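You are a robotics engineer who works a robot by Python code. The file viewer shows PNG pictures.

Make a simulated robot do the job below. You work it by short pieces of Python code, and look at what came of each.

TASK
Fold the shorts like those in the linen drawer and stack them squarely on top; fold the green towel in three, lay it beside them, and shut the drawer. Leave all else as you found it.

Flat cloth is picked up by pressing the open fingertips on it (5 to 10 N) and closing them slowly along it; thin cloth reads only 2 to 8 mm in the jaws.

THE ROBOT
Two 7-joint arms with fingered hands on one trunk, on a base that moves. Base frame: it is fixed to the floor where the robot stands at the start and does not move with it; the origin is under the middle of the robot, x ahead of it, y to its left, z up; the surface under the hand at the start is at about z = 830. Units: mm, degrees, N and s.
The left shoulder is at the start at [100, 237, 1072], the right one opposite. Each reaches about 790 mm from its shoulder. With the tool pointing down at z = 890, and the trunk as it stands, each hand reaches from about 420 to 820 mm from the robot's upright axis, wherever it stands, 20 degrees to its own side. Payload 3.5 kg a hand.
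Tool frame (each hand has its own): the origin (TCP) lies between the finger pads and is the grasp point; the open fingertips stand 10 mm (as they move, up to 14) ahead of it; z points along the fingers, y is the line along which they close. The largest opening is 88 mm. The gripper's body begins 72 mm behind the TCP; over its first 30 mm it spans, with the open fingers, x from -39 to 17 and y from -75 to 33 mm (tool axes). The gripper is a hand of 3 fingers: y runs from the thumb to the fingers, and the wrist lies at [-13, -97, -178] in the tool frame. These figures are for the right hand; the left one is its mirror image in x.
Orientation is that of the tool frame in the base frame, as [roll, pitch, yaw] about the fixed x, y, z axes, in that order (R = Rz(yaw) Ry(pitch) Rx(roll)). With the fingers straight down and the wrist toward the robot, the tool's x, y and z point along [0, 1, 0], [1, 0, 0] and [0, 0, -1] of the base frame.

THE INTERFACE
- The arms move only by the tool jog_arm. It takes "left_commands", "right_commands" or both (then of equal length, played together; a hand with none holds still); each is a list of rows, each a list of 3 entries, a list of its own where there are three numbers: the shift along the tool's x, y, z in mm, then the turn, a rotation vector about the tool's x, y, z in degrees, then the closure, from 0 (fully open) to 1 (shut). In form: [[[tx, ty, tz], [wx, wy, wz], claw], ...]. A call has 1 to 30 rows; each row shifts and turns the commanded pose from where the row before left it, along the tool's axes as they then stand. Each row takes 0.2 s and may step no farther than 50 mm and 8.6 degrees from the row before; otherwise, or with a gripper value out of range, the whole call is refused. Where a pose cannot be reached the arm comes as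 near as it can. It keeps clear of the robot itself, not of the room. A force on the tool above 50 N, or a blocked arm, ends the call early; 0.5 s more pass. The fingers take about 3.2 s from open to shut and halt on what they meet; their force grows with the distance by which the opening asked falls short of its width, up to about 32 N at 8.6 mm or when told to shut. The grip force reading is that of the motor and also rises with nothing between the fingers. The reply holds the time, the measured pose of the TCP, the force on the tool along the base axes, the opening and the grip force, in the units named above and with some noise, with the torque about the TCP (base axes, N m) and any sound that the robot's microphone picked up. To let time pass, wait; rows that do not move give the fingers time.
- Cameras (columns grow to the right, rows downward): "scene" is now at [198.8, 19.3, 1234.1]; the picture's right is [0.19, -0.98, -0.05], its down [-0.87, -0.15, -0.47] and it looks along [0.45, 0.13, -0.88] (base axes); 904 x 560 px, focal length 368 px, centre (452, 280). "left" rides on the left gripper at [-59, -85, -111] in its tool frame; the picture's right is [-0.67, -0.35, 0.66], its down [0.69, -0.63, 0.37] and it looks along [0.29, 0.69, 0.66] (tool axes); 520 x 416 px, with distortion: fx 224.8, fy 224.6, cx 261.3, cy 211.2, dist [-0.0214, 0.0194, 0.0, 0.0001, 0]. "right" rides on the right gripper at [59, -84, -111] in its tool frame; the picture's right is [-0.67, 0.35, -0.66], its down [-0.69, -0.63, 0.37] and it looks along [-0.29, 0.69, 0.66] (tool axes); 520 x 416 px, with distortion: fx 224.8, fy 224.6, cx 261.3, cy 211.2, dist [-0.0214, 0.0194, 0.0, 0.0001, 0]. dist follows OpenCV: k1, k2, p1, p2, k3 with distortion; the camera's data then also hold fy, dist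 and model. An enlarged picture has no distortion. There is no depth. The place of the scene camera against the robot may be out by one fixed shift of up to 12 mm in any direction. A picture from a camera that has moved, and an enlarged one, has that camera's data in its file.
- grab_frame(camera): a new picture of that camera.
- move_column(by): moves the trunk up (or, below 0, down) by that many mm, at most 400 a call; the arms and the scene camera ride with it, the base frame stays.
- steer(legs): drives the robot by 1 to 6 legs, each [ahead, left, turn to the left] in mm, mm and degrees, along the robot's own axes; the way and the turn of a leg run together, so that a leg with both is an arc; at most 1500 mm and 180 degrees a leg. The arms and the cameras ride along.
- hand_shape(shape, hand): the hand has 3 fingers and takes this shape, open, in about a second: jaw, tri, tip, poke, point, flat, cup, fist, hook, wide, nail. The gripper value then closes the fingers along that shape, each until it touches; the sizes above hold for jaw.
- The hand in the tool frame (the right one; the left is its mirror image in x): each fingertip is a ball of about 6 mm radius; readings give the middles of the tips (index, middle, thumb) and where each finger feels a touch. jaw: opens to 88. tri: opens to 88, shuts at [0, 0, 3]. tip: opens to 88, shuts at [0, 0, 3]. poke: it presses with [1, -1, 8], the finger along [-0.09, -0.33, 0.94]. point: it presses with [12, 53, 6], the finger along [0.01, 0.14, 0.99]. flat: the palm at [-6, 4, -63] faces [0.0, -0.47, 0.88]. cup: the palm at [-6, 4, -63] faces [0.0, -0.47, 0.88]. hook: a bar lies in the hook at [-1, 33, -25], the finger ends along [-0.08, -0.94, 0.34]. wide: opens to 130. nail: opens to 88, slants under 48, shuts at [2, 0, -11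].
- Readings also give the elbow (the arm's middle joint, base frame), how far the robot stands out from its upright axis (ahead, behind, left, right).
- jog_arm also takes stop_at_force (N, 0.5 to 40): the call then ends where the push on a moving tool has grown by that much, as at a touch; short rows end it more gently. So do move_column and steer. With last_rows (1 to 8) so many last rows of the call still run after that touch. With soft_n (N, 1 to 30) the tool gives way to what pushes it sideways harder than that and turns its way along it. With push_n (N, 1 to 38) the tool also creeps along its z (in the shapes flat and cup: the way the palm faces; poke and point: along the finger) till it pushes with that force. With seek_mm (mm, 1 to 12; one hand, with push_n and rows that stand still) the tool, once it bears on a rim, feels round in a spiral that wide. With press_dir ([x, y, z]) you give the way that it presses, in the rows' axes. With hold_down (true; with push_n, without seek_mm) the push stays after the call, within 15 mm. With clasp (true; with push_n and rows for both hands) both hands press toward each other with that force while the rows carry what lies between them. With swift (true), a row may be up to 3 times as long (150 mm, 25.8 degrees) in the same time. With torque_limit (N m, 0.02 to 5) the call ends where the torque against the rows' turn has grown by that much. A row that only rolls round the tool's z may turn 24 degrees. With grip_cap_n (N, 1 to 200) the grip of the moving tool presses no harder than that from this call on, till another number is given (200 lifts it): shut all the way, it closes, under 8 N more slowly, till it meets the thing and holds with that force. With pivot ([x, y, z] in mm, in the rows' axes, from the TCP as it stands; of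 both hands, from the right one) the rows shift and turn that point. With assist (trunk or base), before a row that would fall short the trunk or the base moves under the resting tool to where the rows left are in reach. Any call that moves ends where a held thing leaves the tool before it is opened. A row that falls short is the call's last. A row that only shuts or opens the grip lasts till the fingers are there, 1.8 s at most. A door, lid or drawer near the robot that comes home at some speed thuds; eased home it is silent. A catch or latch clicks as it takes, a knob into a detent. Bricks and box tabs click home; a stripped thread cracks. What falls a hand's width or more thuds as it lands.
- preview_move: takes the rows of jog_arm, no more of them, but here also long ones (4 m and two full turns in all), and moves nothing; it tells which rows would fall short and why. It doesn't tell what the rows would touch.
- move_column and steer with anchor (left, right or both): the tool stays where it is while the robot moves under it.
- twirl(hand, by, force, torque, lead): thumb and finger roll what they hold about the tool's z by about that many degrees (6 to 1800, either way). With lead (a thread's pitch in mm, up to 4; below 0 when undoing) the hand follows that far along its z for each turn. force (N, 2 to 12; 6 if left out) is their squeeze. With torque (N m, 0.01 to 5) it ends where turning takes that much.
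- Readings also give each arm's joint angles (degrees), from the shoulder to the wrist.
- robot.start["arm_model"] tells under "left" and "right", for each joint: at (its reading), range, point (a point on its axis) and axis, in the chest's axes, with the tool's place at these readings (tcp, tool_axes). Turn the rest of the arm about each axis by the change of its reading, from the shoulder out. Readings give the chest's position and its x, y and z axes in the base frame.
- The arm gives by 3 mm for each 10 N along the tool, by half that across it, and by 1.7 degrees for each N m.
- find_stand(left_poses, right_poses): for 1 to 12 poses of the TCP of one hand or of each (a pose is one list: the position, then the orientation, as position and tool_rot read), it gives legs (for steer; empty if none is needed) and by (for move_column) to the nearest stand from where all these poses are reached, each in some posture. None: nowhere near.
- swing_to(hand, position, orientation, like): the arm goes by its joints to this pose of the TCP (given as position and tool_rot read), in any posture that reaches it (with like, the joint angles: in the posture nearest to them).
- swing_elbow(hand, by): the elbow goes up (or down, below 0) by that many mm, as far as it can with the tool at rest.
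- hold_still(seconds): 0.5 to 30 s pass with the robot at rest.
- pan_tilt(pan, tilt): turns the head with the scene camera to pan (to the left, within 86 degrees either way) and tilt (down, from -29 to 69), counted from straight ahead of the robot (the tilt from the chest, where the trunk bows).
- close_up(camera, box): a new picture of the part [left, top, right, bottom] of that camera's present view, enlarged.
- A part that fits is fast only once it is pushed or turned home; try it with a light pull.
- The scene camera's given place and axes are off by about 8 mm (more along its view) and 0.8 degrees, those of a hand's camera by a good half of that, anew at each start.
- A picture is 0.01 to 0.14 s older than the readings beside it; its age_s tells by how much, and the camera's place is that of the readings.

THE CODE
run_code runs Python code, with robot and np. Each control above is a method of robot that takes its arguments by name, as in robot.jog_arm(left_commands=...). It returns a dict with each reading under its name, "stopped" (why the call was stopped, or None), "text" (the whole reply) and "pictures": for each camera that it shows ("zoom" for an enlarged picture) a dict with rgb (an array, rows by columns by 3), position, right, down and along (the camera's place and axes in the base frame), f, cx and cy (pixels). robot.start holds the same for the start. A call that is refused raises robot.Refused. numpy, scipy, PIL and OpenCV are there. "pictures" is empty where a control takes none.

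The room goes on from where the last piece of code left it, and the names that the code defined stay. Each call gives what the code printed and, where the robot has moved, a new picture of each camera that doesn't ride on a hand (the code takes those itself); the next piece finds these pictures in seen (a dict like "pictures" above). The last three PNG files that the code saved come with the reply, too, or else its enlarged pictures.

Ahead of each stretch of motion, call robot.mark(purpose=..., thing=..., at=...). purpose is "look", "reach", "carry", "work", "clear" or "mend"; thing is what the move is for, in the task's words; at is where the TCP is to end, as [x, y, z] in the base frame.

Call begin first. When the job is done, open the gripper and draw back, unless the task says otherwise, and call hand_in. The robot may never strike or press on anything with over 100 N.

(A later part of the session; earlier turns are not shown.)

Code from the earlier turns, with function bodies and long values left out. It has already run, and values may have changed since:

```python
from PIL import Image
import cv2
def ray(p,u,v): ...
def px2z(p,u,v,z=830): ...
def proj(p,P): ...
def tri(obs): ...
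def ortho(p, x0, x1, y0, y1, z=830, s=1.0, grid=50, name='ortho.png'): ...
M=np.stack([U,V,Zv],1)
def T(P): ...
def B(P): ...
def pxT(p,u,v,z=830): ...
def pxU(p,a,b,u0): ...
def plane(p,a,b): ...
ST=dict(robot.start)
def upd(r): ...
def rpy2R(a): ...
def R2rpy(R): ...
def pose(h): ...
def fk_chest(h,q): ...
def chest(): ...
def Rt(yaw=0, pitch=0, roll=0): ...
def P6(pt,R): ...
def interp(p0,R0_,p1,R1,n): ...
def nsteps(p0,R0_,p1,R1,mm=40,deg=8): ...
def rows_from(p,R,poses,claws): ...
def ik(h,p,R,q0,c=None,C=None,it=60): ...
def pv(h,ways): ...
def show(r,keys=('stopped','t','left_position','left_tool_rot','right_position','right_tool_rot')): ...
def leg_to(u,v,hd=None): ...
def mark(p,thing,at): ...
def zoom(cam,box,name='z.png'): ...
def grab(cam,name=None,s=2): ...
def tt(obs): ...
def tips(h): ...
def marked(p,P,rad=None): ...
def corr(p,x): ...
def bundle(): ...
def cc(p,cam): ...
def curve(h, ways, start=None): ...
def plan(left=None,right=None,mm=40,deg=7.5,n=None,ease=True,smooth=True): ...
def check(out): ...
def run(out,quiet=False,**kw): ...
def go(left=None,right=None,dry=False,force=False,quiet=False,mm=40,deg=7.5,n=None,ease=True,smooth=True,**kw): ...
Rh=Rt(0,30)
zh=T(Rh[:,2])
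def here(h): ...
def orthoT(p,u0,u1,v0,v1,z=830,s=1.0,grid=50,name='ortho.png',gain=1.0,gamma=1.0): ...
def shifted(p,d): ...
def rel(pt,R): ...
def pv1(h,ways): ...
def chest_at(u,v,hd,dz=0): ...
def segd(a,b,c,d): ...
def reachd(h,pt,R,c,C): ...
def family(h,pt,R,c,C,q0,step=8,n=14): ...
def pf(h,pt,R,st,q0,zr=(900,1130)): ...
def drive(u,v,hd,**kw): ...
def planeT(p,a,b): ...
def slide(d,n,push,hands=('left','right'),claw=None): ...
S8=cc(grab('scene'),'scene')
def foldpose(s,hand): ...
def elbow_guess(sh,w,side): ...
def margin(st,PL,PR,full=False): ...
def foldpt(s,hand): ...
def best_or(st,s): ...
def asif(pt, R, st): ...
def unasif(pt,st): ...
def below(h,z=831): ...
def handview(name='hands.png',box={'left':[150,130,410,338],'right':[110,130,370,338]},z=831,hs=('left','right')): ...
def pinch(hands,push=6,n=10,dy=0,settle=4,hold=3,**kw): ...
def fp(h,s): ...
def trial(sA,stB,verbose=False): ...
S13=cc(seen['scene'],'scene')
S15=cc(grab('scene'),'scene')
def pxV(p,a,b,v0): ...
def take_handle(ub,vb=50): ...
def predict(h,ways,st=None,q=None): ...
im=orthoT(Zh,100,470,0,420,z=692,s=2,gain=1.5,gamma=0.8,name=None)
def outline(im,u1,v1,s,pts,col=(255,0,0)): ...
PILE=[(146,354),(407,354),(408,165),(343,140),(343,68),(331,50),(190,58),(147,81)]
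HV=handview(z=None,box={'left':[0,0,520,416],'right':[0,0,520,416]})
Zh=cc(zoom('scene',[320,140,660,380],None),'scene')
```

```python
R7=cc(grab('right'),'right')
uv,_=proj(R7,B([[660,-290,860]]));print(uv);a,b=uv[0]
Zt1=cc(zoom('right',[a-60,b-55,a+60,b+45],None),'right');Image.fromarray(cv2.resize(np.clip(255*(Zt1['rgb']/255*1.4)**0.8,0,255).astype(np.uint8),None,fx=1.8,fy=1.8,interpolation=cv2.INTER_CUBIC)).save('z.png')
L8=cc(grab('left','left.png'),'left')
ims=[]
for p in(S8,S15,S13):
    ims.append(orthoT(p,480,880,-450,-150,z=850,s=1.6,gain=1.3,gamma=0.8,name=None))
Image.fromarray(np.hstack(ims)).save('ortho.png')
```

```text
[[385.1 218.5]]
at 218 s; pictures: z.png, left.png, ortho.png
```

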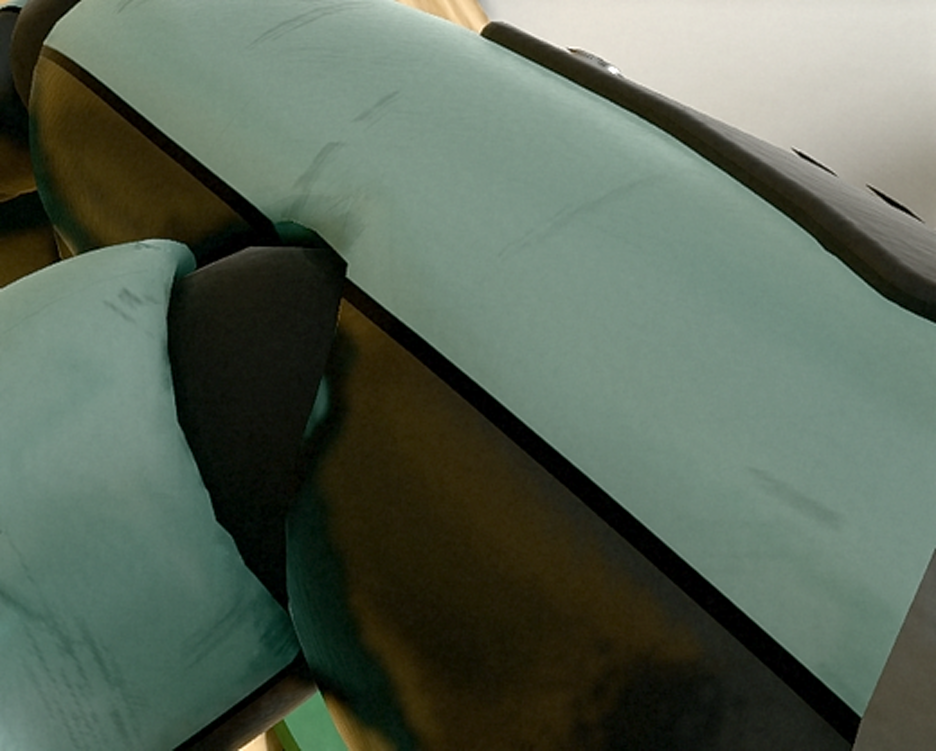

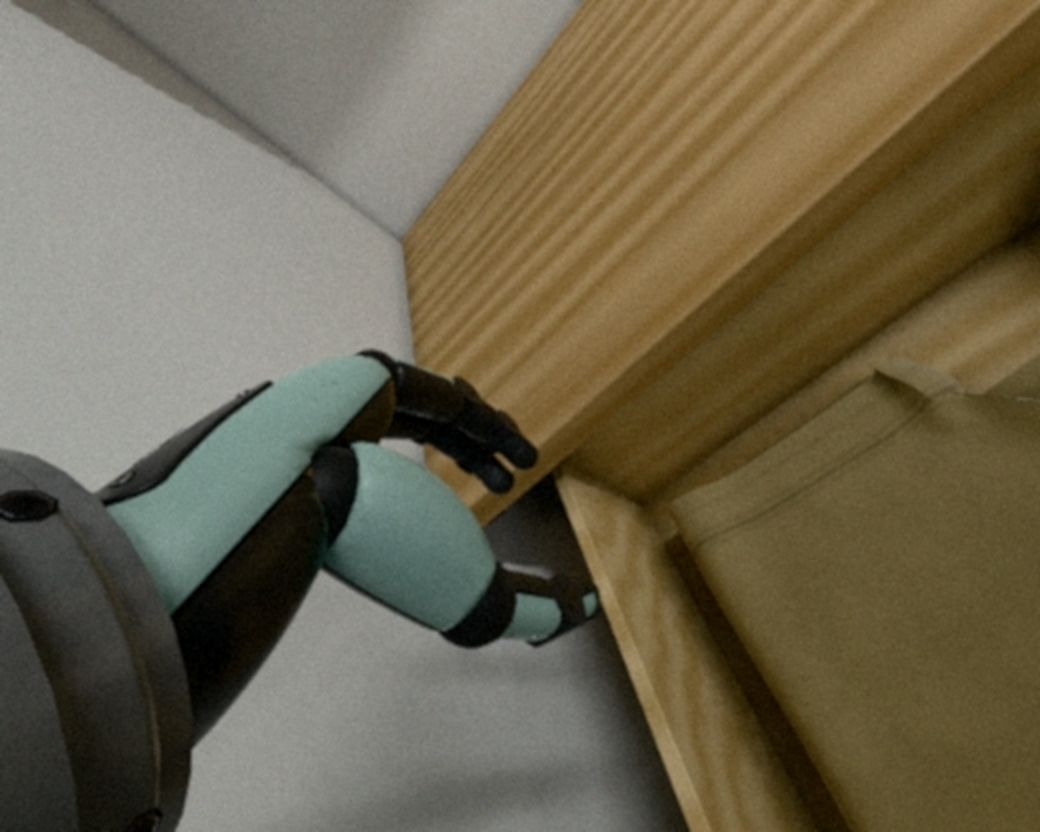

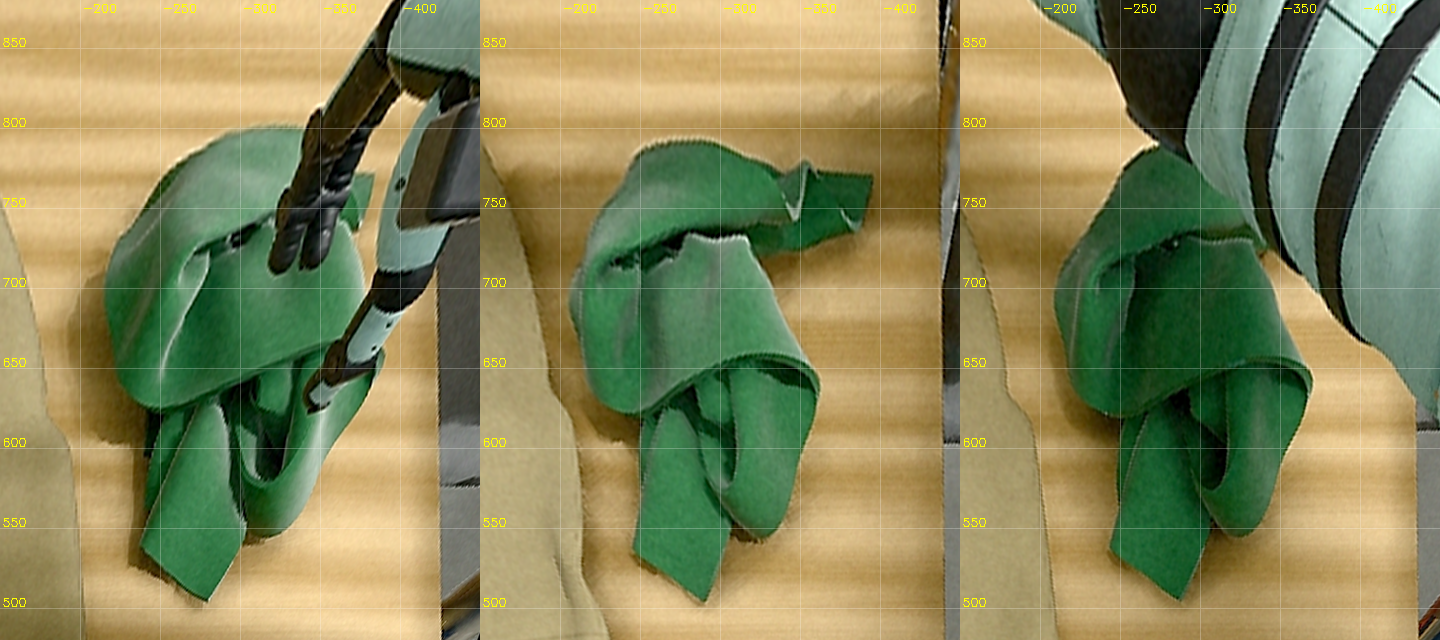

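```python
mark('reach','linen drawer handle',[36,50,722])
r=drive(-362,-105,0)
upd(robot.pan_tilt(pan=0,tilt=40))
bar=np.array([35,50,722.])
w=[([110,60,865],Rt(0,0),0.62),([50,30,826],Rt(0,0),0.62),([36,38,785],Rt(0,12),0.62),(bar-24*zh+[4,0,0],Rh,0.62)]
go(left=w+[(bar+7*zh,Rh,0.62)],dry=True,mm=25)
predict('left',w);
```

```text
stopped: None t 219.6
  left T [279.8  44.8 930. ] rot [175.1  -0.3  84.9] F [-1.8  0.5  0.6] gap 43.7 gf 0.2 q [  64.    27.7  -12.4   94.9   68.2 -114.1   55.9] elb [-13.8 214.7 923. ]
  right T [ 129.3 -335.4  899.5] rot [-179.8    0.    89.8] F [ 0.2  0.4 -0.1] gap 43.7 gf 0.2 q [  60.7   72.7  -38.6  131.9   88.5 -112.4  113.4] elb [ -94.7 -586.5 1033. ]
  robot [-364.8 -103.3] 10.3 chest [-318.7 -101.5 1073.6] 13.7 [-156.0, 299.0] [700.0, 260.0, 380.0, 550.0]
20 rows: every row is in reach
   left [110  60 865] [  42.   30.  -18.  132.   83. -150.  105.] 0.0 elb [-98. 252. 848.] wr [  13.   73. 1043.]
   left [ 50  30 826] [  35.   27.  -29.  140.   75. -153.  113.] 0.0 elb [-137.  242.  818.] wr [ -47.   43. 1004.]
   left [ 36  38 785] [  26.   39.  -43.  143.   35. -120.  101.] 6.2 elb [-183.  302.  829.] wr [-93.  50. 936.]
   left [ 27.  50. 743.] [ 21.  49. -62. 138.  -9. -97. 110.] 0.1 elb [-219.  341.  849.] wr [-146.   63.  848.]
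at 221 s; pictures: scene
```

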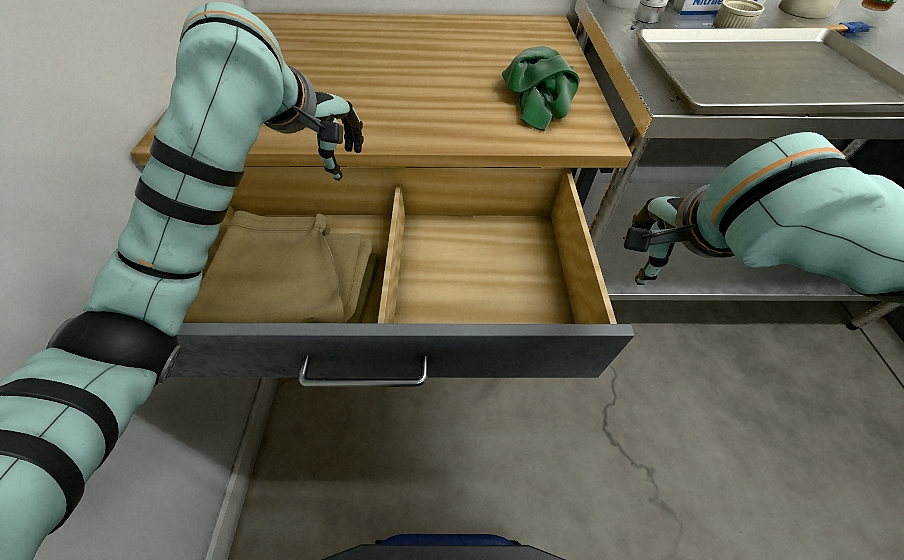

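```python
S25=cc(seen['scene'],'scene');print(pxT(S25,363,382.5,722))
go(left=w,mm=25,quiet=True)
r=go(left=[(bar+7*zh,Rh,0.62)],mm=12,stop_at_force=12)
assert not r['stopped']
r=run({'left_commands':[[[0,0,0],[0,0,0],1.0]]});print(ST['left_fingertips'])
```

```text
[ 38.   24.3 722. ]
stopped: None t 227.0
  left T [ 38.6  50.6 715.7] rot [150.1  -0.1 100.2] F [0.7 0.7 0.5] gap 34.2 gf 0.0 q [  9.8  40.5 -50.6 132.  -18.3 -81.4  96.4] elb [-273.   316.4  820. ]
  right T [ 129.1 -335.1  899.8] rot [-179.8    0.    89.8] F [-0.2  0.5 -1.4] gap 43.7 gf 0.0 q [  60.8   72.6  -38.6  131.7   88.5 -112.4  113.3] elb [ -94.5 -585.5 1033. ]
  robot [-364.7 -103.3] 10.3 chest [-320.  -101.3 1073.5] 13.6 [-156.0, 299.0] [550.0, 260.0, 490.0, 550.0]
stopped: None t 228.9
  left T [ 38.8  50.3 714.7] rot [150.2   0.  100.1] F [ 3.2 -0.6  0.9] gap 0.0 gf 32.4 q [  9.9  40.5 -50.6 131.8 -18.4 -81.4  96.4] elb [-272.   316.3  819. ]
  right T [ 129.3 -335.1  899.6] rot [-179.8    0.    89.8] F [-0.2  0.5 -1.2] gap 43.7 gf 0.0 q [  60.8   72.6  -38.6  131.7   88.5 -112.4  113.3] elb [ -94.5 -585.5 1033. ]
  robot [-364.7 -103.3] 10.3 chest [-319.7 -101.3 1073.4] 13.7 [-156.0, 299.0] [550.0, 260.0, 490.0, 550.0]
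  >> left_mean force: [0.88, 0.83, 0.72]
  >> left_touch: [[-5.1, 8.4, -8.1], -, [0.3, -1.8, -3.9]]
  >> right_mean force: [-0.23, 0.55, -1.27]
[[-4.3, 5.1, 2.9], [8.9, 1.0, 3.2], [-0.7, -4.0, 1.1]]
at 229 s; pictures: scene
```

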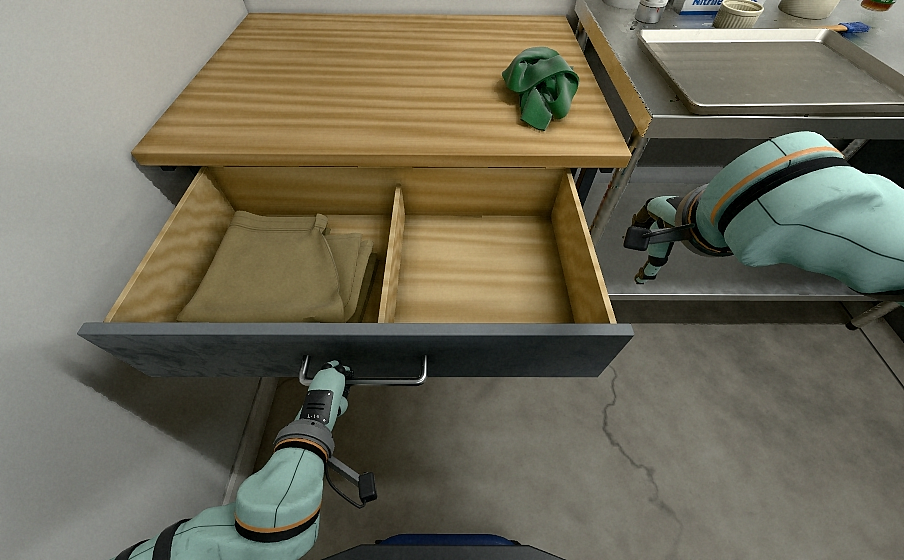

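```python
print('floor',pxT(S25,404,215,650),pxT(S25,551,216,650),'divider top',pxT(S25,384,322,778),'right wall top',pxT(S25,609,322,785))
p=here('left')
mark('work','linen drawer',[392,p[1],p[2]])
r=go(left=[([392,p[1],p[2]],None,1.0)],mm=17)
mark('clear','linen drawer handle',[330,150,930])
r=run({'left_commands':[[[0,0,0],[0,0,0],0.62]]},quiet=True)
p,R=pose('left');p=T(p);z_=T(R[:,2]);print(p)
r=go(left=[(p-45*z_,R,0.62),([330,80,820],Rt(0,22),0.5),([290,130,930],Rt(0,10),0.3)],right=[([150,-330,905],None,0.5),([190,-315,915],Rt(-10,3),0.5),([230,-300,930],Rt(-10,5),0.5)],mm=30)
```

```text
floor [461.6   6.4 650. ] [ 463.2 -333.1  650. ] divider top [108.6  -6.6 778. ] right wall top [ 108.2 -333.5  785. ]
stopped: None t 234.3
  left T [387.3  51.9 712.2] rot [149.7  -0.1  99.9] F [-19.3   2.6  -3.5] gap 0.0 gf 32.2 q [ 60.7  26.3 -49.2  56.3  -3.8 -40.   87.6] elb [-29.4 201.2 894. ]
  right T [ 128.5 -334.6  900.2] rot [-179.9    0.    89.8] F [-0.4 -0.5 -1.3] gap 43.7 gf 0.2 q [  60.7   72.6  -38.6  131.8   88.4 -112.4  113.3] elb [ -94.5 -585.5 1033. ]
  robot [-364.8 -103.3] 10.3 chest [-320.3 -100.8 1073.9] 13.6 [-156.0, 299.0] [770.0, 260.0, 380.0, 550.0]
  >> left_touch: [[-5.8, 3.6, -12.3], -, [0.8, -8.0, -15.1]]
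[385.4  52.1 711.2]
stopped: None t 240.4
  left T [297.6 128.8 935.9] rot [170.    0.  100.1] F [ 0.9 -2.2  0.2] gap 61.7 gf 0.0 q [ 69.2  55.9 -35.5  97.3  70.3 -91.3  73. ] elb [ -36.2  323.3 1007. ]
  right T [ 229.8 -300.4  930.2] rot [175.3  -0.1  90.2] F [-1.7  0.1 -0.3] gap 43.7 gf 0.0 q [  71.9   58.6  -41.8  111.5   81.3 -112.5  103.8] elb [ -32.6 -528.4 1022. ]
  robot [-364.7 -103.2] 10.3 chest [-318.3 -100.9 1073.3] 13.7 [-156.0, 298.0] [720.0, 260.0, 500.0, 500.0]
at 240 s; pictures: scene
```

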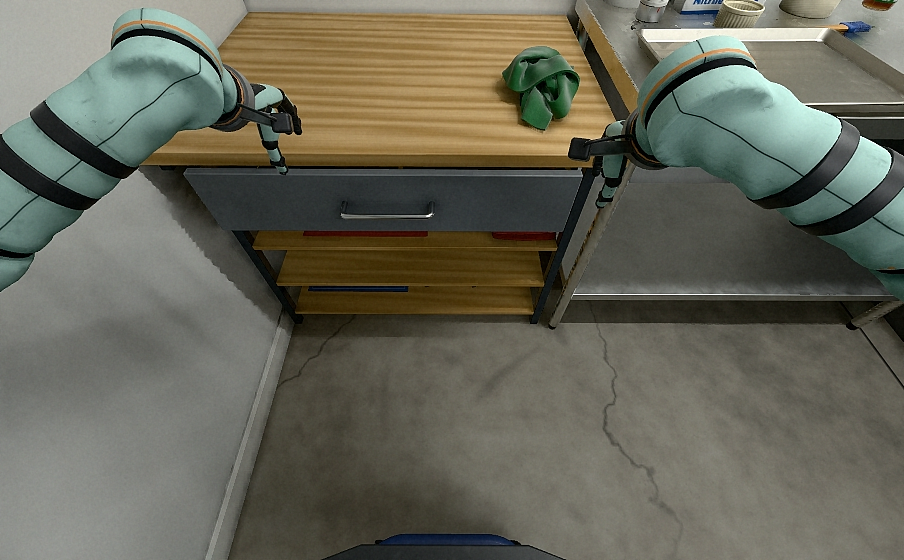

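```python
mark('reach','green towel',[510,-280,860])
r=drive(-110,-150,0)
S26=cc(grab('scene'),'scene')
uv,_=proj(S26,B([[620,-290,860]]));a,b=uv[0]
Zt1=cc(zoom('scene',[a-110,b-75,a+110,b+85],None),'scene');Image.fromarray(np.clip(255*(Zt1['rgb']/255*1.4)**0.75,0,255).astype(np.uint8)).save('z.png')
R8=cc(grab('right'),'right')
uv,_=proj(R8,B([[590,-285,850]]));a,b=uv[0];print(a,b)
Zt2=cc(zoom('right',[max(0,a-120),max(0,b-96),a+120,b+96],None),'right');Image.fromarray(cv2.resize(np.clip(255*(Zt2['rgb']/255*1.5)**0.7,0,255).astype(np.uint8),None,fx=2,fy=2,interpolation=cv2.INTER_CUBIC)).save('z2.png')
```

```text
stopped: None t 242.8
  left T [557.3  76.5 935.1] rot [170.1   0.   99.7] F [-0.1  0.3  1.3] gap 61.7 gf 0.1 q [ 69.2  55.9 -35.6  97.3  70.3 -91.3  73.1] elb [ 224.2  274.1 1007. ]
  right T [ 487.1 -351.7  929.3] rot [175.1  -0.1  89.8] F [-0.9  1.3 -0.7] gap 43.7 gf 0.0 q [  71.8   58.5  -41.8  111.6   80.9 -112.4  103.8] elb [ 221.7 -577.5 1022. ]
  robot [-109.  -145.4] 10.0 chest [ -59.8 -148.9 1073.2] 13.8 [-156.0, 299.0] [720.0, 250.0, 500.0, 500.0]
178.45826454100535 161.5950729875355
at 243 s; pictures: scene, z.png, z2.png
```

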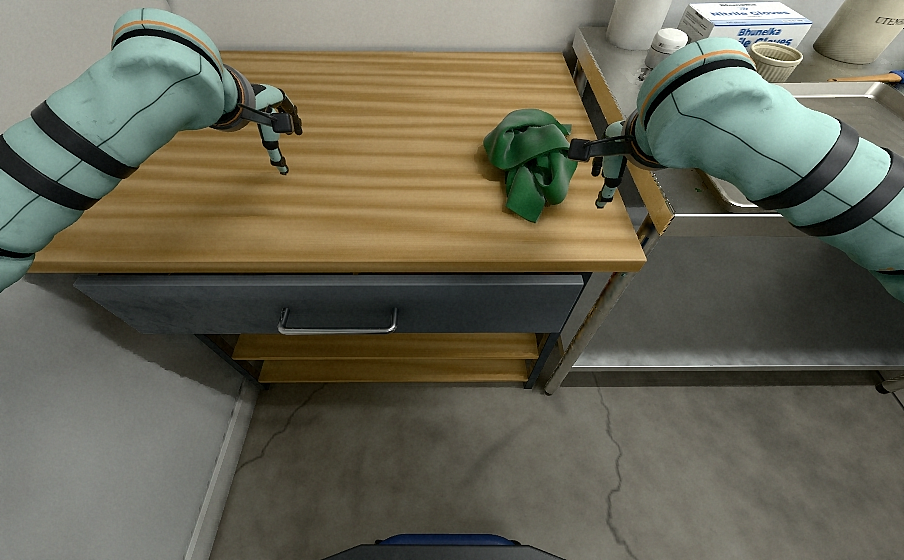

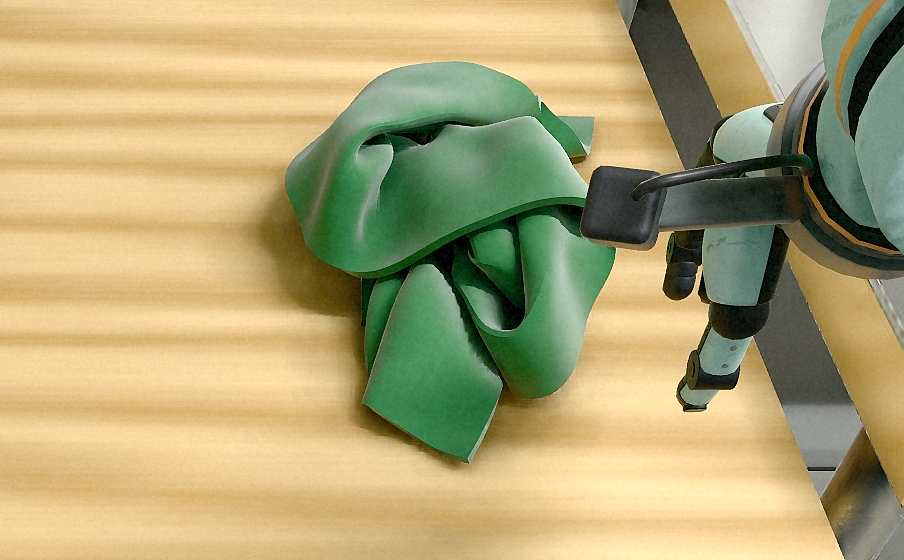

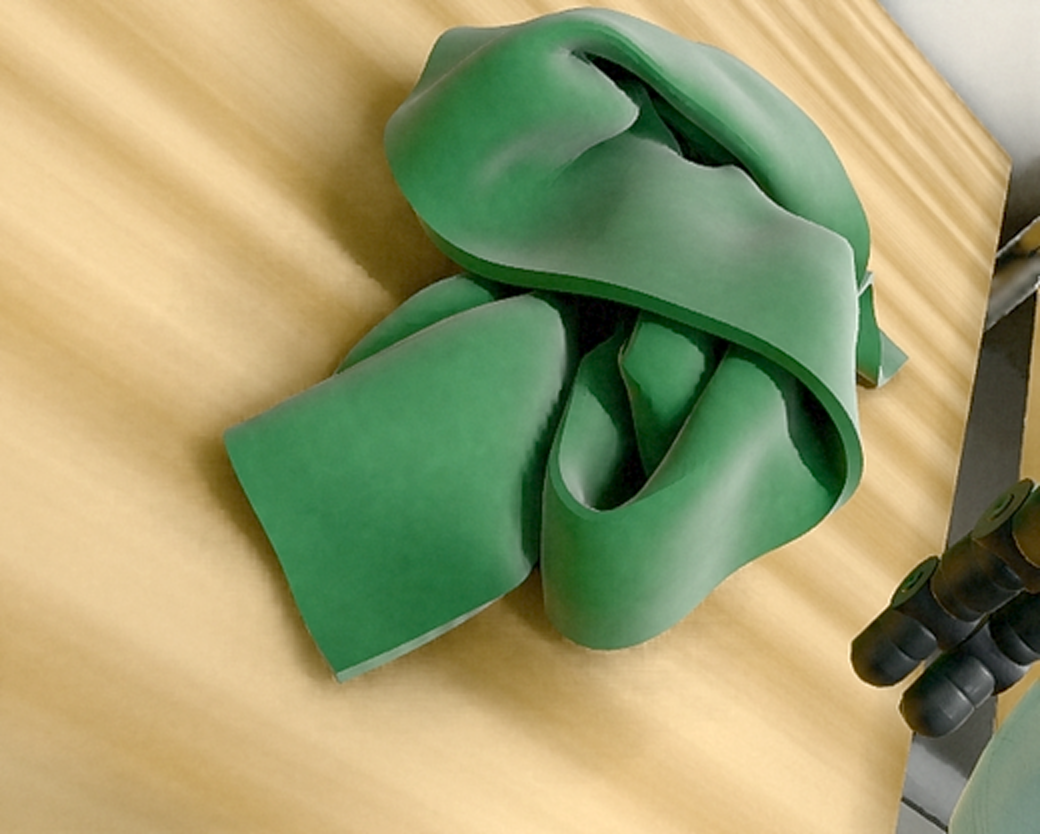

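```python
for n,a,b in(('tip',(469,459),(336,672)),('left',(363,403),(224,435)),('right',(502,383),(532,566)),('apex',(427,263),(540,293)),('tail',(594,117),(907,358)),('loop top',(480,218),(640,293))):
    print(n,end=' ');tt([(Zt1,*a),(Zt2,b[0]/2,b[1]/2)])
print('tip w/ side view');tt([(Zt1,469,459),(S15,466,322),(S13,523,369)])
print('left');tt([(Zt1,363,403),(S15,452,288),(S13,503,330)])
```

```text
tip [ 511.9 -286.2  838.3] [0.3 0.3]
left [ 545.1 -242.1  839.7] [0.6 0.6]
right [ 561.9 -307.6  838.9] [1.1 1.1]
apex [ 598.3 -270.9  877.7] [0.2 0.2]
tail [ 803.2 -400.4  825.9] [0.3 0.3]
loop top [ 583.5 -286.7  909.2] [2.2 2.2]
tip w/ side view
[ 511.1 -287.3  838.5] [1.  1.  1.6]
left
[ 540.4 -242.3  842.3] [2.2 1.4 1.1]
at 243 s; pictures: none, as the robot has not moved
```

```python
Rc=Rt(102,0)
w=[([505,-320,935],Rt(45,2),0.32),([530,-281,905],Rt(95,0),0.32),([535,-279.5,862],Rc,0.32)]
predict('right',w+[([535,-279.5,840],Rc),([470,-200,1250],Rt(70,30))])
mark('reach','green towel',[535,-279.5,840])
go(right=w,left=[([520,120,960],Rt(-10,15),0.5)],mm=20)
HV=handview(hs=('right',),z=831)
```

```text
right [ 505 -320  935] [ 69.  53. -31.  92. 101. -89.  25.] 0.0 elb [ 230. -564. 1002.] wr [ 441. -402. 1109.]
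   right [ 530 -281  905] [  83.   35.  -32.   51.  128. -114.  -29.] 0.0 elb [ 284. -461. 1019.] wr [ 551. -376. 1083.]
   right [ 535. -280.  862.] [  84.   29.  -32.   40.  127. -116.  -42.] 0.1 elb [ 289. -434. 1012.] wr [ 568. -372. 1040.]
   right [ 535. -280.  840.] [  82.   28.  -32.   38.  125. -113.  -45.] 0.0 elb [ 287. -431. 1003.] wr [ 568. -372. 1018.]
   right [ 470 -200 1250] [102.  45. -23.  74. 127. -91.  13.] 0.0 elb [ 278. -485. 1138.] wr [ 423. -367. 1356.]
stopped: None t 247.9
  left T [518.4 120.3 960.6] rot [164.8   0.   90.2] F [ 1.3  0.2 -0.4] gap 43.5 gf 0.0 q [ 58.6  68.6 -26.3 107.7  75.4 -78.4  59.2] elb [ 168.1  329.8 1018. ]
  right T [ 533.8 -278.9  862.5] rot [ 179.9   -0.2 -157.7] F [ 1.3  0.4 -0.4] gap 57.1 gf 0.0 q [  82.6   30.4  -32.2   42.8  128.  -115.9  -40.1] elb [ 285.6 -440.5 1010. ]
  robot [-109.  -145.4] 10.0 chest [ -60.5 -148.1 1073.3] 13.8 [-156.0, 299.0] [730.0, 250.0, 560.0, 360.0]
at 248 s; pictures: scene, hands.png
```

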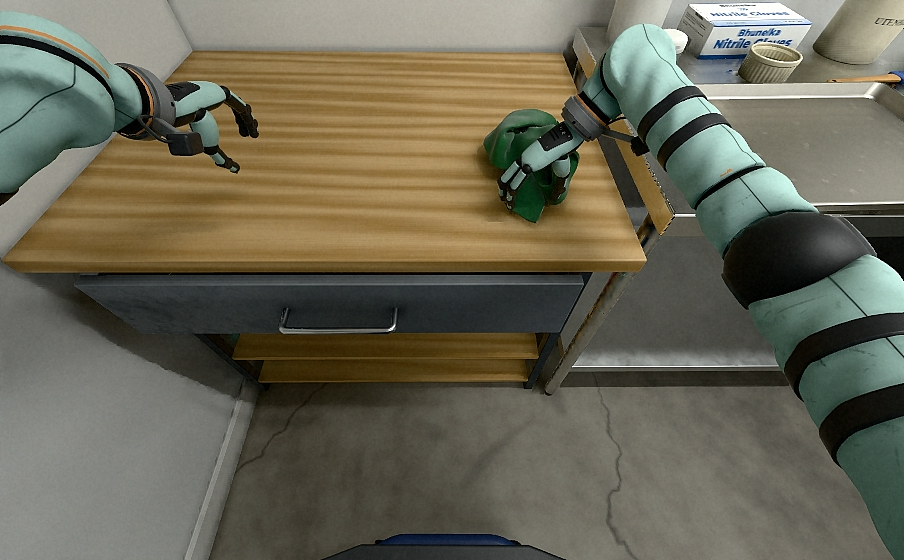

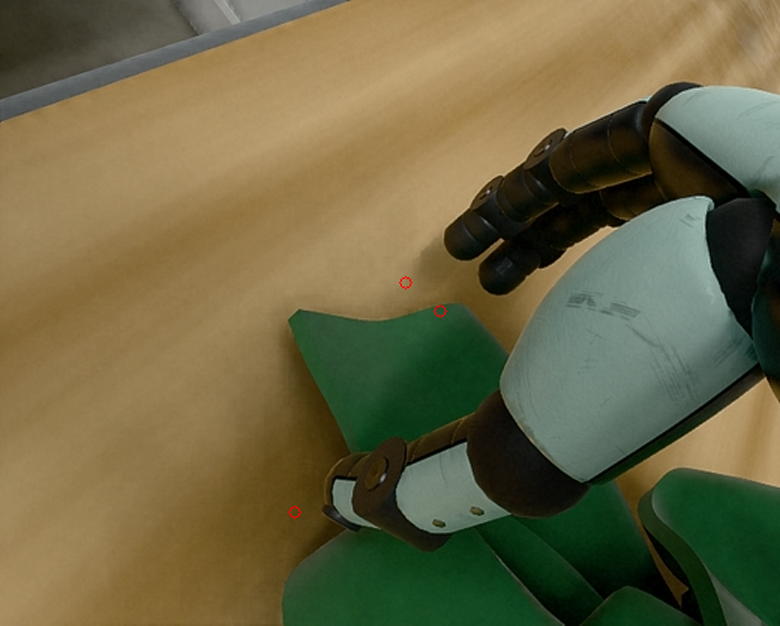

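```python
go(right=[([535,-274.5,843],Rc,0.32)],mm=8,quiet=True)
mark('work','green towel',[535,-274.5,839])
r=pinch(('right',),6,12,0,settle=5,hold=3)
HV=handview(hs=('right',),z=None)
```

```text
stopped: None t 257.3
  left T [518.5 120.2 960.9] rot [164.8   0.   90.2] F [ 0.7 -0.2 -0.9] gap 43.5 gf 0.0 q [ 58.7  68.5 -26.3 107.7  75.4 -78.5  59.2] elb [ 167.9  328.8 1018. ]
  right T [ 535.6 -274.4  835.3] rot [-179.9    0.2 -158.2] F [-0.   0.4  4.1] gap 2.5 gf 31.5 q [  80.9   28.6  -32.    41.   124.1 -112.2  -44.2] elb [ 283.7 -434.1  998. ]
  robot [-109.  -145.4] 10.0 chest [ -60.8 -147.8 1073.3] 13.7 [-156.0, 299.0] [730.0, 250.0, 560.0, 360.0]
  >> left_mean force: [1.28, 0.33, -0.34]
  >> right_mean force: [-0.13, 0.84, 4.77]
right [[5.2, -1.4, -1.5], [-9.1, 2.3, 0.3], [-1.7, 9.7, -5.4]]
at 257 s; pictures: scene, hands.png
```

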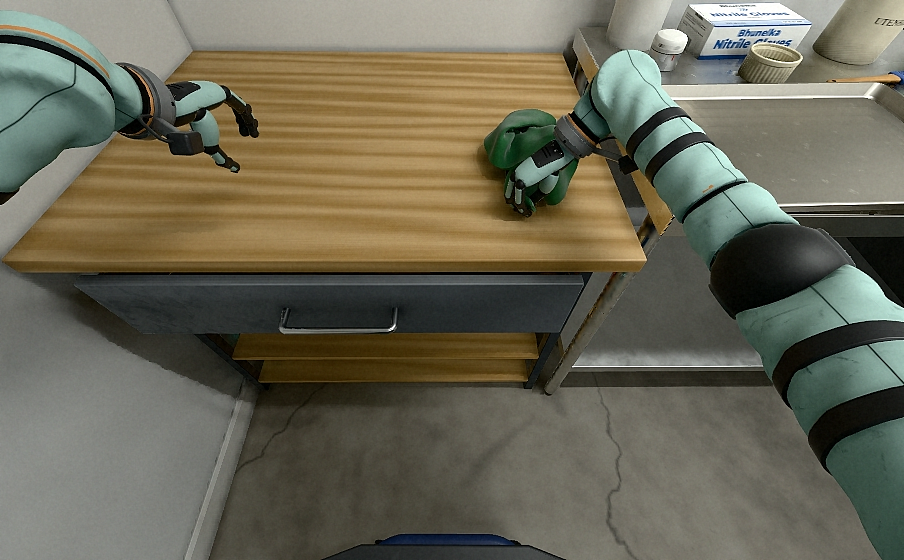

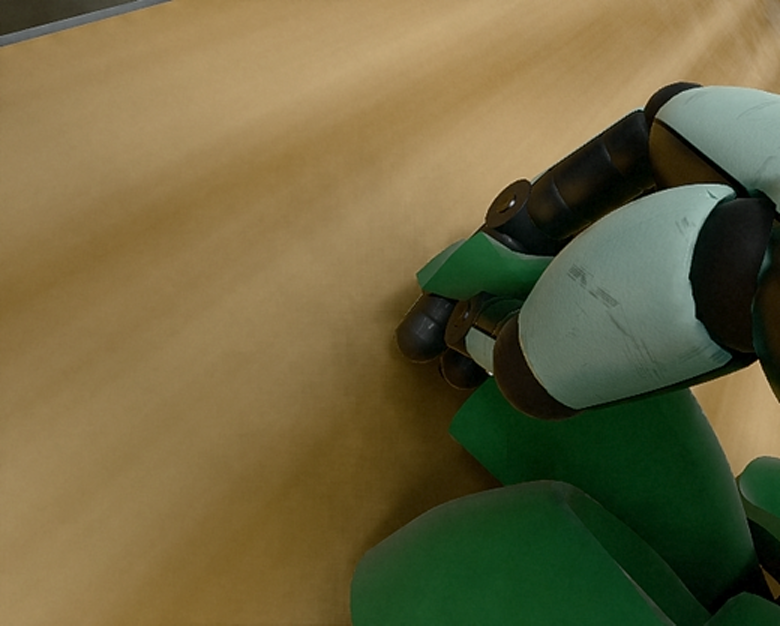

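```python
w=[([533,-265,900],Rt(100,0),1),([520,-220,1010],Rt(85,8),1),([505,-170,1130],Rt(70,18),1)]
mark('work','green towel',w[-1][0])
r=go(right=w,mm=18)
HV=handview(hs=('right',),z=None,box={'right':[0,0,520,416]})
```

```text
stopped: None t 262.4
  left T [518.8 120.1 960.6] rot [164.9   0.   90.2] F [ 0.7 -0.3 -0.7] gap 43.5 gf 0.0 q [ 58.7  68.5 -26.3 107.7  75.3 -78.5  59.2] elb [ 167.9  328.8 1018. ]
  right T [ 504.1 -169.5 1128.9] rot [161.9  -0.1 170.3] F [ 0.6  0.4 -2.9] gap 2.1 gf 31.9 q [ 95.8  38.7 -28.7  73.2 119.9 -92.7  10. ] elb [ 289.2 -460.5 1094. ]
  robot [-109.  -145.4] 10.0 chest [ -60.5 -147.9 1073.3] 13.8 [-156.0, 299.0] [670.0, 250.0, 560.0, 390.0]
at 263 s; pictures: scene, hands.png
```

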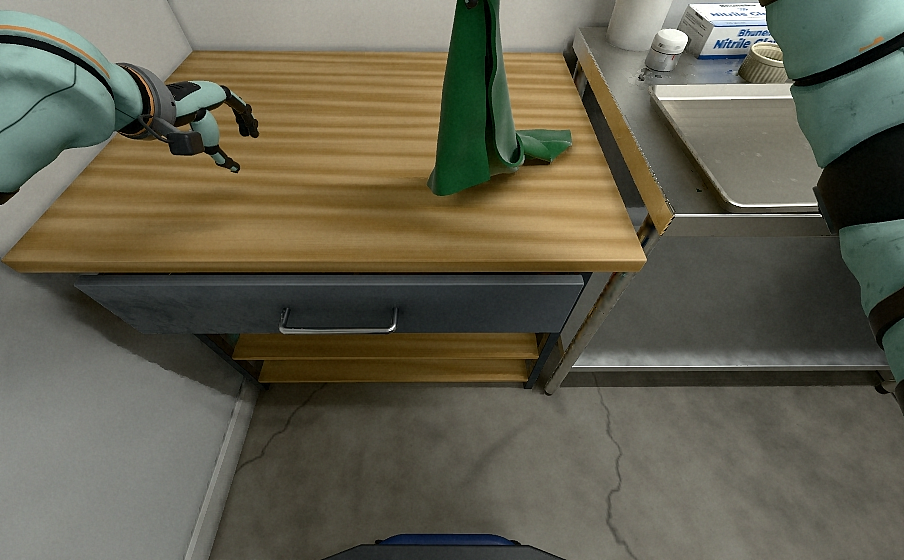

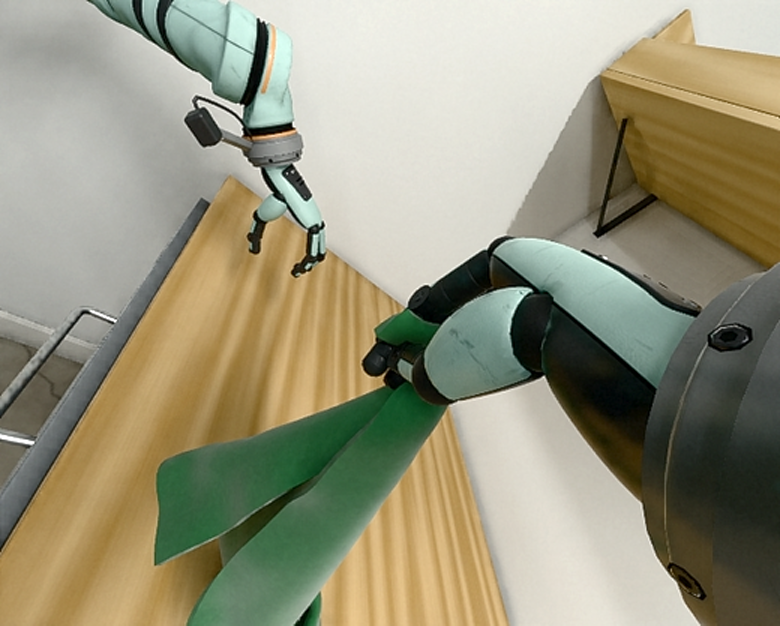

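```python
S27=cc(seen['scene'],'scene');R9=HV['right']
Zt1=cc(zoom('scene',[340,0,660,220],None),'scene');Image.fromarray(np.clip(255*(Zt1['rgb']/255*1.4)**0.75,0,255).astype(np.uint8)).save('z.png')
print('corner');tt([(S27,490,180),(R9,156/1.5,564/1.5)])
print('shelf',pxV(R9,601/1.5,73/1.5,490),pxV(R9,637/1.5,184/1.5,490),pxV(R9,597/1.5,234/1.5,400),pxU(R9,637/1.5,184/1.5,1110),pxU(R9,597/1.5,234/1.5,1110))
L9=cc(grab('left','left.png'),'left')
```

```text
corner
[ 500.  -203.2  930.2] [2.1 2.1]
shelf [ 822.4  490.  1495.9] [1120.2  490.  1486.1] [1095.3  400.  1343.9] [1110.   479.2 1482.1] [1110.   414.2 1346.8]
at 266 s; pictures: z.png, left.png
```

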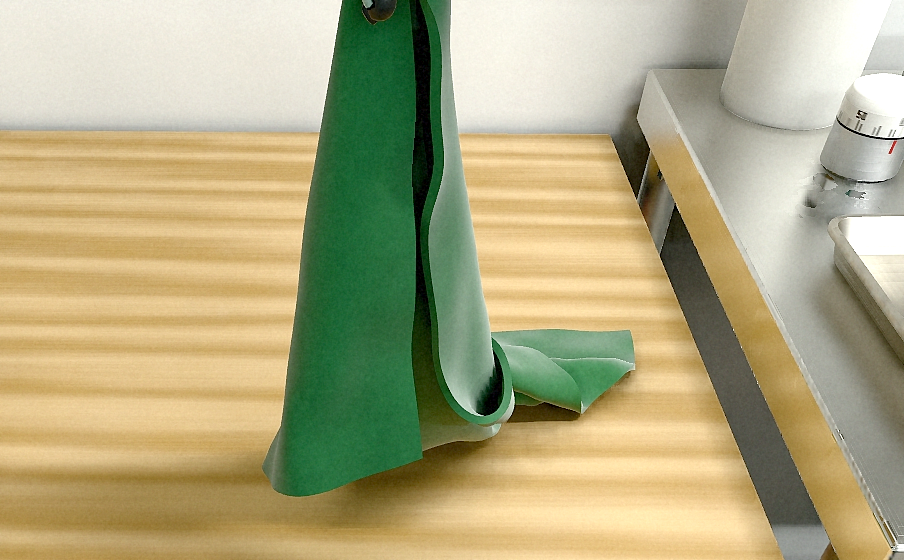

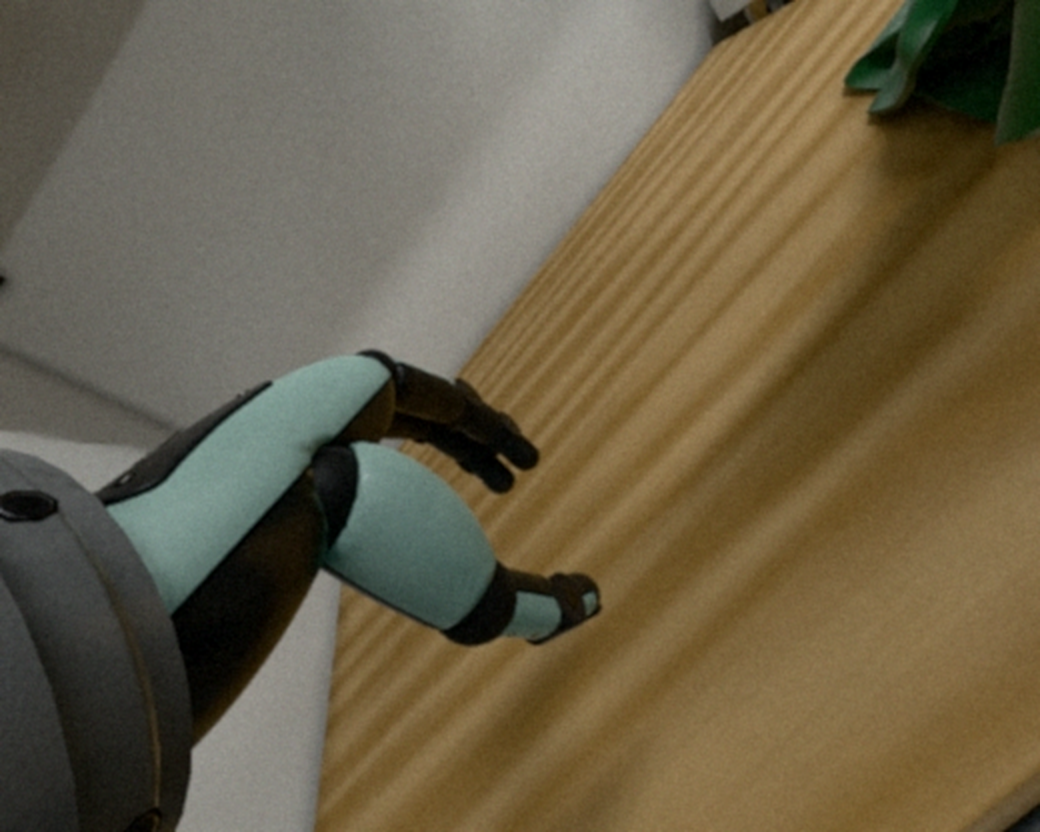

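```python
def Rax(z,y):
    z=np.array(z,float);z/=np.linalg.norm(z);y=np.array(y,float);y-=z*(y@z);y/=np.linalg.norm(y)
    return M@np.stack([np.cross(y,z),y,z],1)
def dirv(a,el=0):
    a,el=np.radians([a,el]);return np.array([np.cos(a)*np.cos(el),np.sin(a)*np.cos(el),np.sin(el)])
def shake(h,a,el=0): return Rax(dirv(a,el),dirv(a+(90 if h=='left' else -90)))
for a,el in((35,-20),(35,-45),(45,-30)):
    w=[([490,-170,1180],Rax(dirv(100,-70),dirv(15)),1),([470,-160,1230],shake('right',a,el),1)]
    print(a,el);predict('right',w);go(right=w,dry=True,mm=18,deg=6)
```

```text
35 -20
   right [ 490 -170 1180] [113.  45. -49.  76. 114. -99.  81.] 0.0 elb [ 273. -462. 1182.] wr [ 410. -265. 1340.]
   right [ 470 -160 1230] [  92.    8.  -15.  107.   53. -152.  171.] 0.2 elb [ 289. -321. 1030.] wr [ 274. -179. 1279.]
29 rows: every row is in reach
35 -45
   right [ 490 -170 1180] [113.  45. -49.  76. 114. -99.  81.] 0.0 elb [ 273. -462. 1182.] wr [ 410. -265. 1340.]
   right [ 470 -160 1230] [ 158.   44. -107.   90.  117.  -91.  171.] 1.6 elb [ 165. -409. 1343.] wr [ 304. -158. 1347.]
27 rows: every row is in reach
45 -30
   right [ 490 -170 1180] [113.  45. -49.  76. 114. -99.  81.] 0.0 elb [ 273. -462. 1182.] wr [ 410. -265. 1340.]
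   right [ 470 -160 1230] [ 121.   51.  -61.  105.   90. -110.  171.] 32.0 elb [ 252. -476. 1220.] wr [ 288. -205. 1308.]
26 rows: every row is in reach
at 266 s; pictures: scene
```

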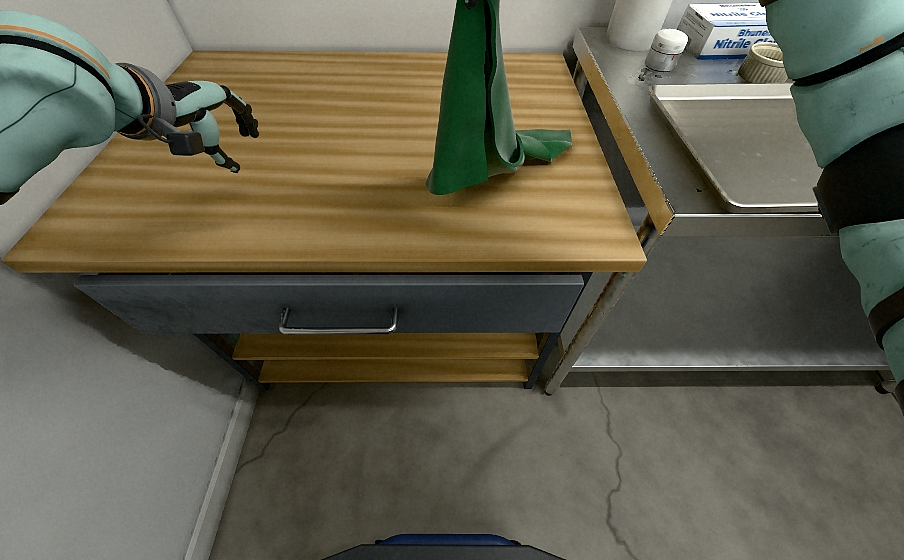

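```python
w=[([497,-165,1180],Rax(dirv(85,-65),dirv(15)),1),([490,-150,1230],shake('right',48,-35),1)]
predict('right',w)
mark('work','green towel',w[-1][0])
r=go(right=w,mm=18,deg=6)
upd(robot.pan_tilt(pan=0,tilt=18))
S28=cc(grab('scene'),'scene')
Zt1=cc(zoom('scene',[300,60,620,400],None),'scene');Image.fromarray(np.clip(255*(Zt1['rgb']/255*1.4)**0.75,0,255).astype(np.uint8)).save('z.png')
HV=handview(z=None,box={'left':[0,0,520,416],'right':[0,0,520,416]})
```

```text
right [ 497 -165 1180] [109.  47. -46.  82. 105. -93.  84.] 0.0 elb [ 274. -474. 1164.] wr [ 399. -270. 1323.]
   right [ 490 -150 1230] [ 121.   47.  -59.   96.   90. -108.  169.] 0.0 elb [ 260. -460. 1216.] wr [ 316. -199. 1322.]
stopped: None t 270.7
  left T [518.7 120.4 960.5] rot [164.8   0.   90.2] F [ 0.6 -0.2 -0.7] gap 43.5 gf 0.1 q [ 58.7  68.4 -26.3 107.6  75.3 -78.5  59.1] elb [ 168.9  328.6 1018. ]
  right T [ 490.1 -149.9 1230. ] rot [179.7 -55.   58.2] F [-1.4 -1.  -3.2] gap 2.1 gf 31.9 q [ 121.6   47.9  -59.6   97.3   91.1 -108.3  170. ] elb [ 257.4 -461.9 1219. ]
  robot [-109.  -145.4] 10.0 chest [ -61.  -147.6 1073.3] 13.7 [-156.0, 299.0] [670.0, 250.0, 560.0, 380.0]
at 274 s; pictures: scene, z.png, hands.png
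```

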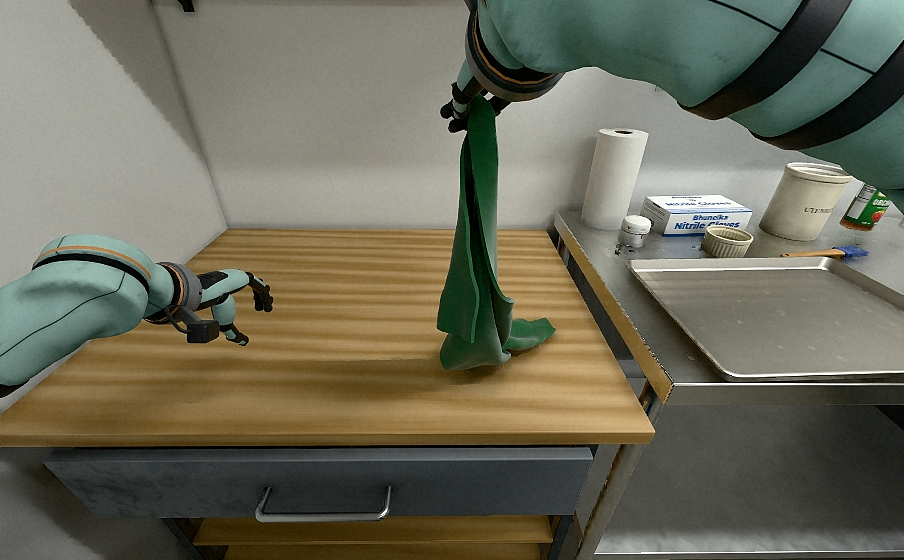

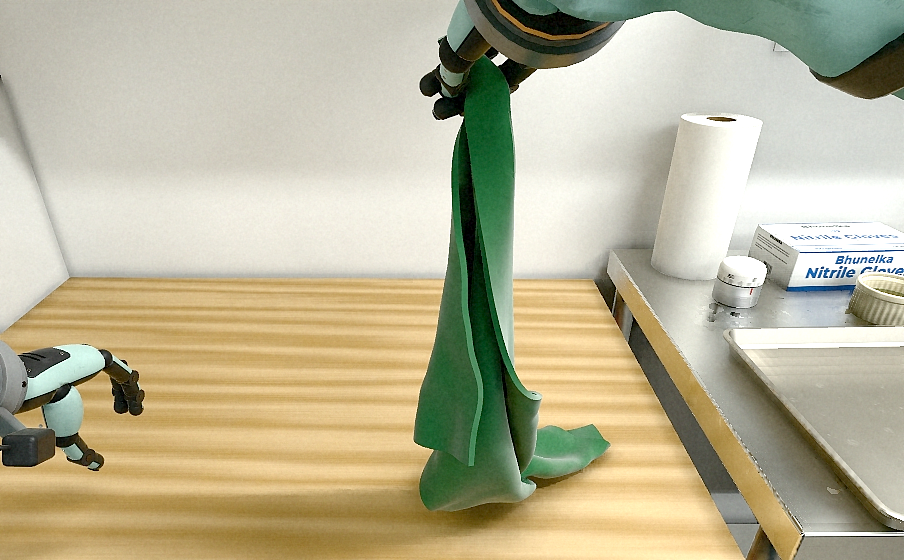

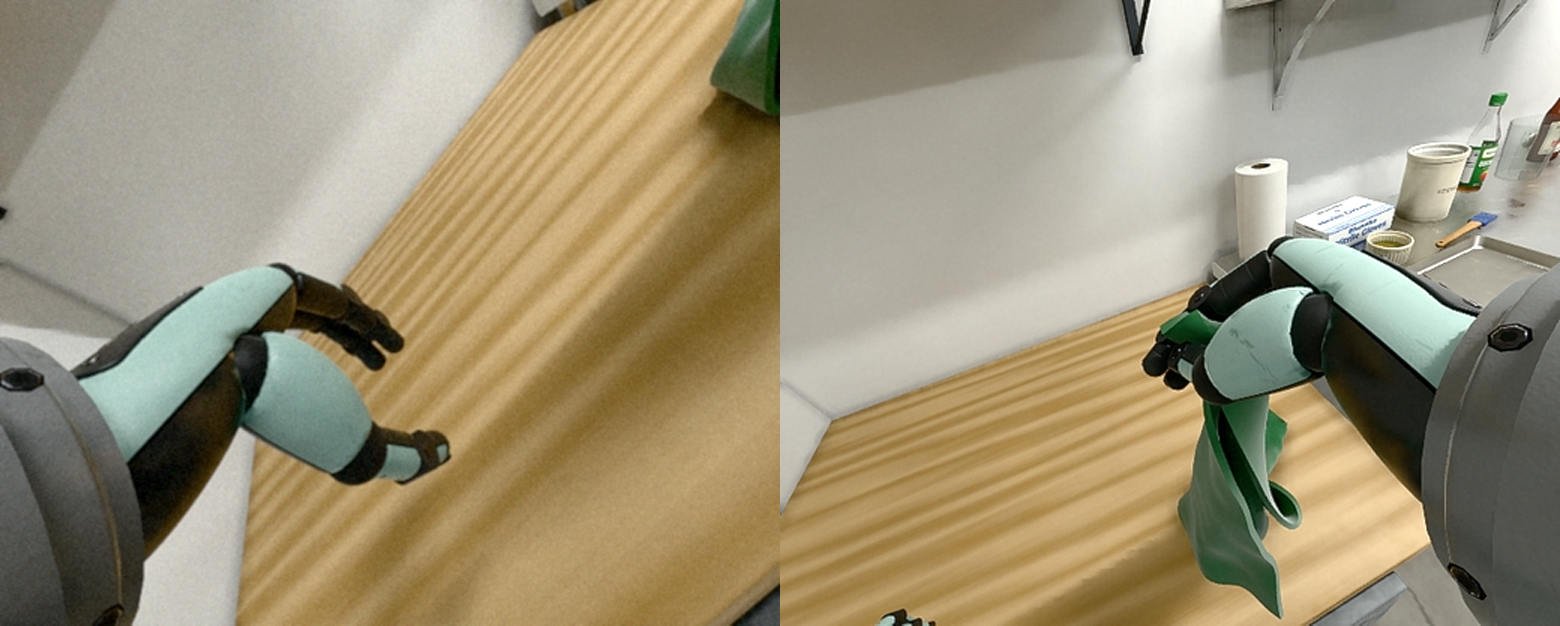

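```python
Rr=HV['right'];uv=np.array([(1240-780)/3,530/3])
Zr2=cc(zoom('right',[250,270,400,416],None),'right');Image.fromarray(cv2.resize(np.clip(255*(Zr2['rgb']/255*1.3)**0.75,0,255).astype(np.uint8),None,fx=2,fy=2,interpolation=cv2.INTER_CUBIC)).save('z2.png')
Zt3=cc(zoom('scene',[400,240,560,380],None),'scene');Image.fromarray(np.clip(255*(Zt3['rgb']/255*1.4)**0.75,0,255).astype(np.uint8)).save('z.png')
C2=tt([(Zt1,471,465),(Rr,(1281-780)/1.5,616/1.5)])
tt([(Zt1,414,442),(Rr,(1178-780)/1.5,508/1.5)])
tt([(Zt1,540,397),(Rr,(1297-780)/1.5,520/1.5)])
print(T(Rr['position']),T(Zt1['position']),pxT(Zt1,610,443,835))
```

```text
[ 431.3 -177.6 1008.9] [1.2 1.2]
[ 577.1 -135.3  907.4] [3.6 3.6]
[ 470.8 -223.5 1036.6] [2.6 2.6]
[ 385.5 -136.4 1339.6] [ 121.9 -151.8 1286.4] [ 663.6 -354.2  835. ]
at 274 s; pictures: z2.png, z.png
```

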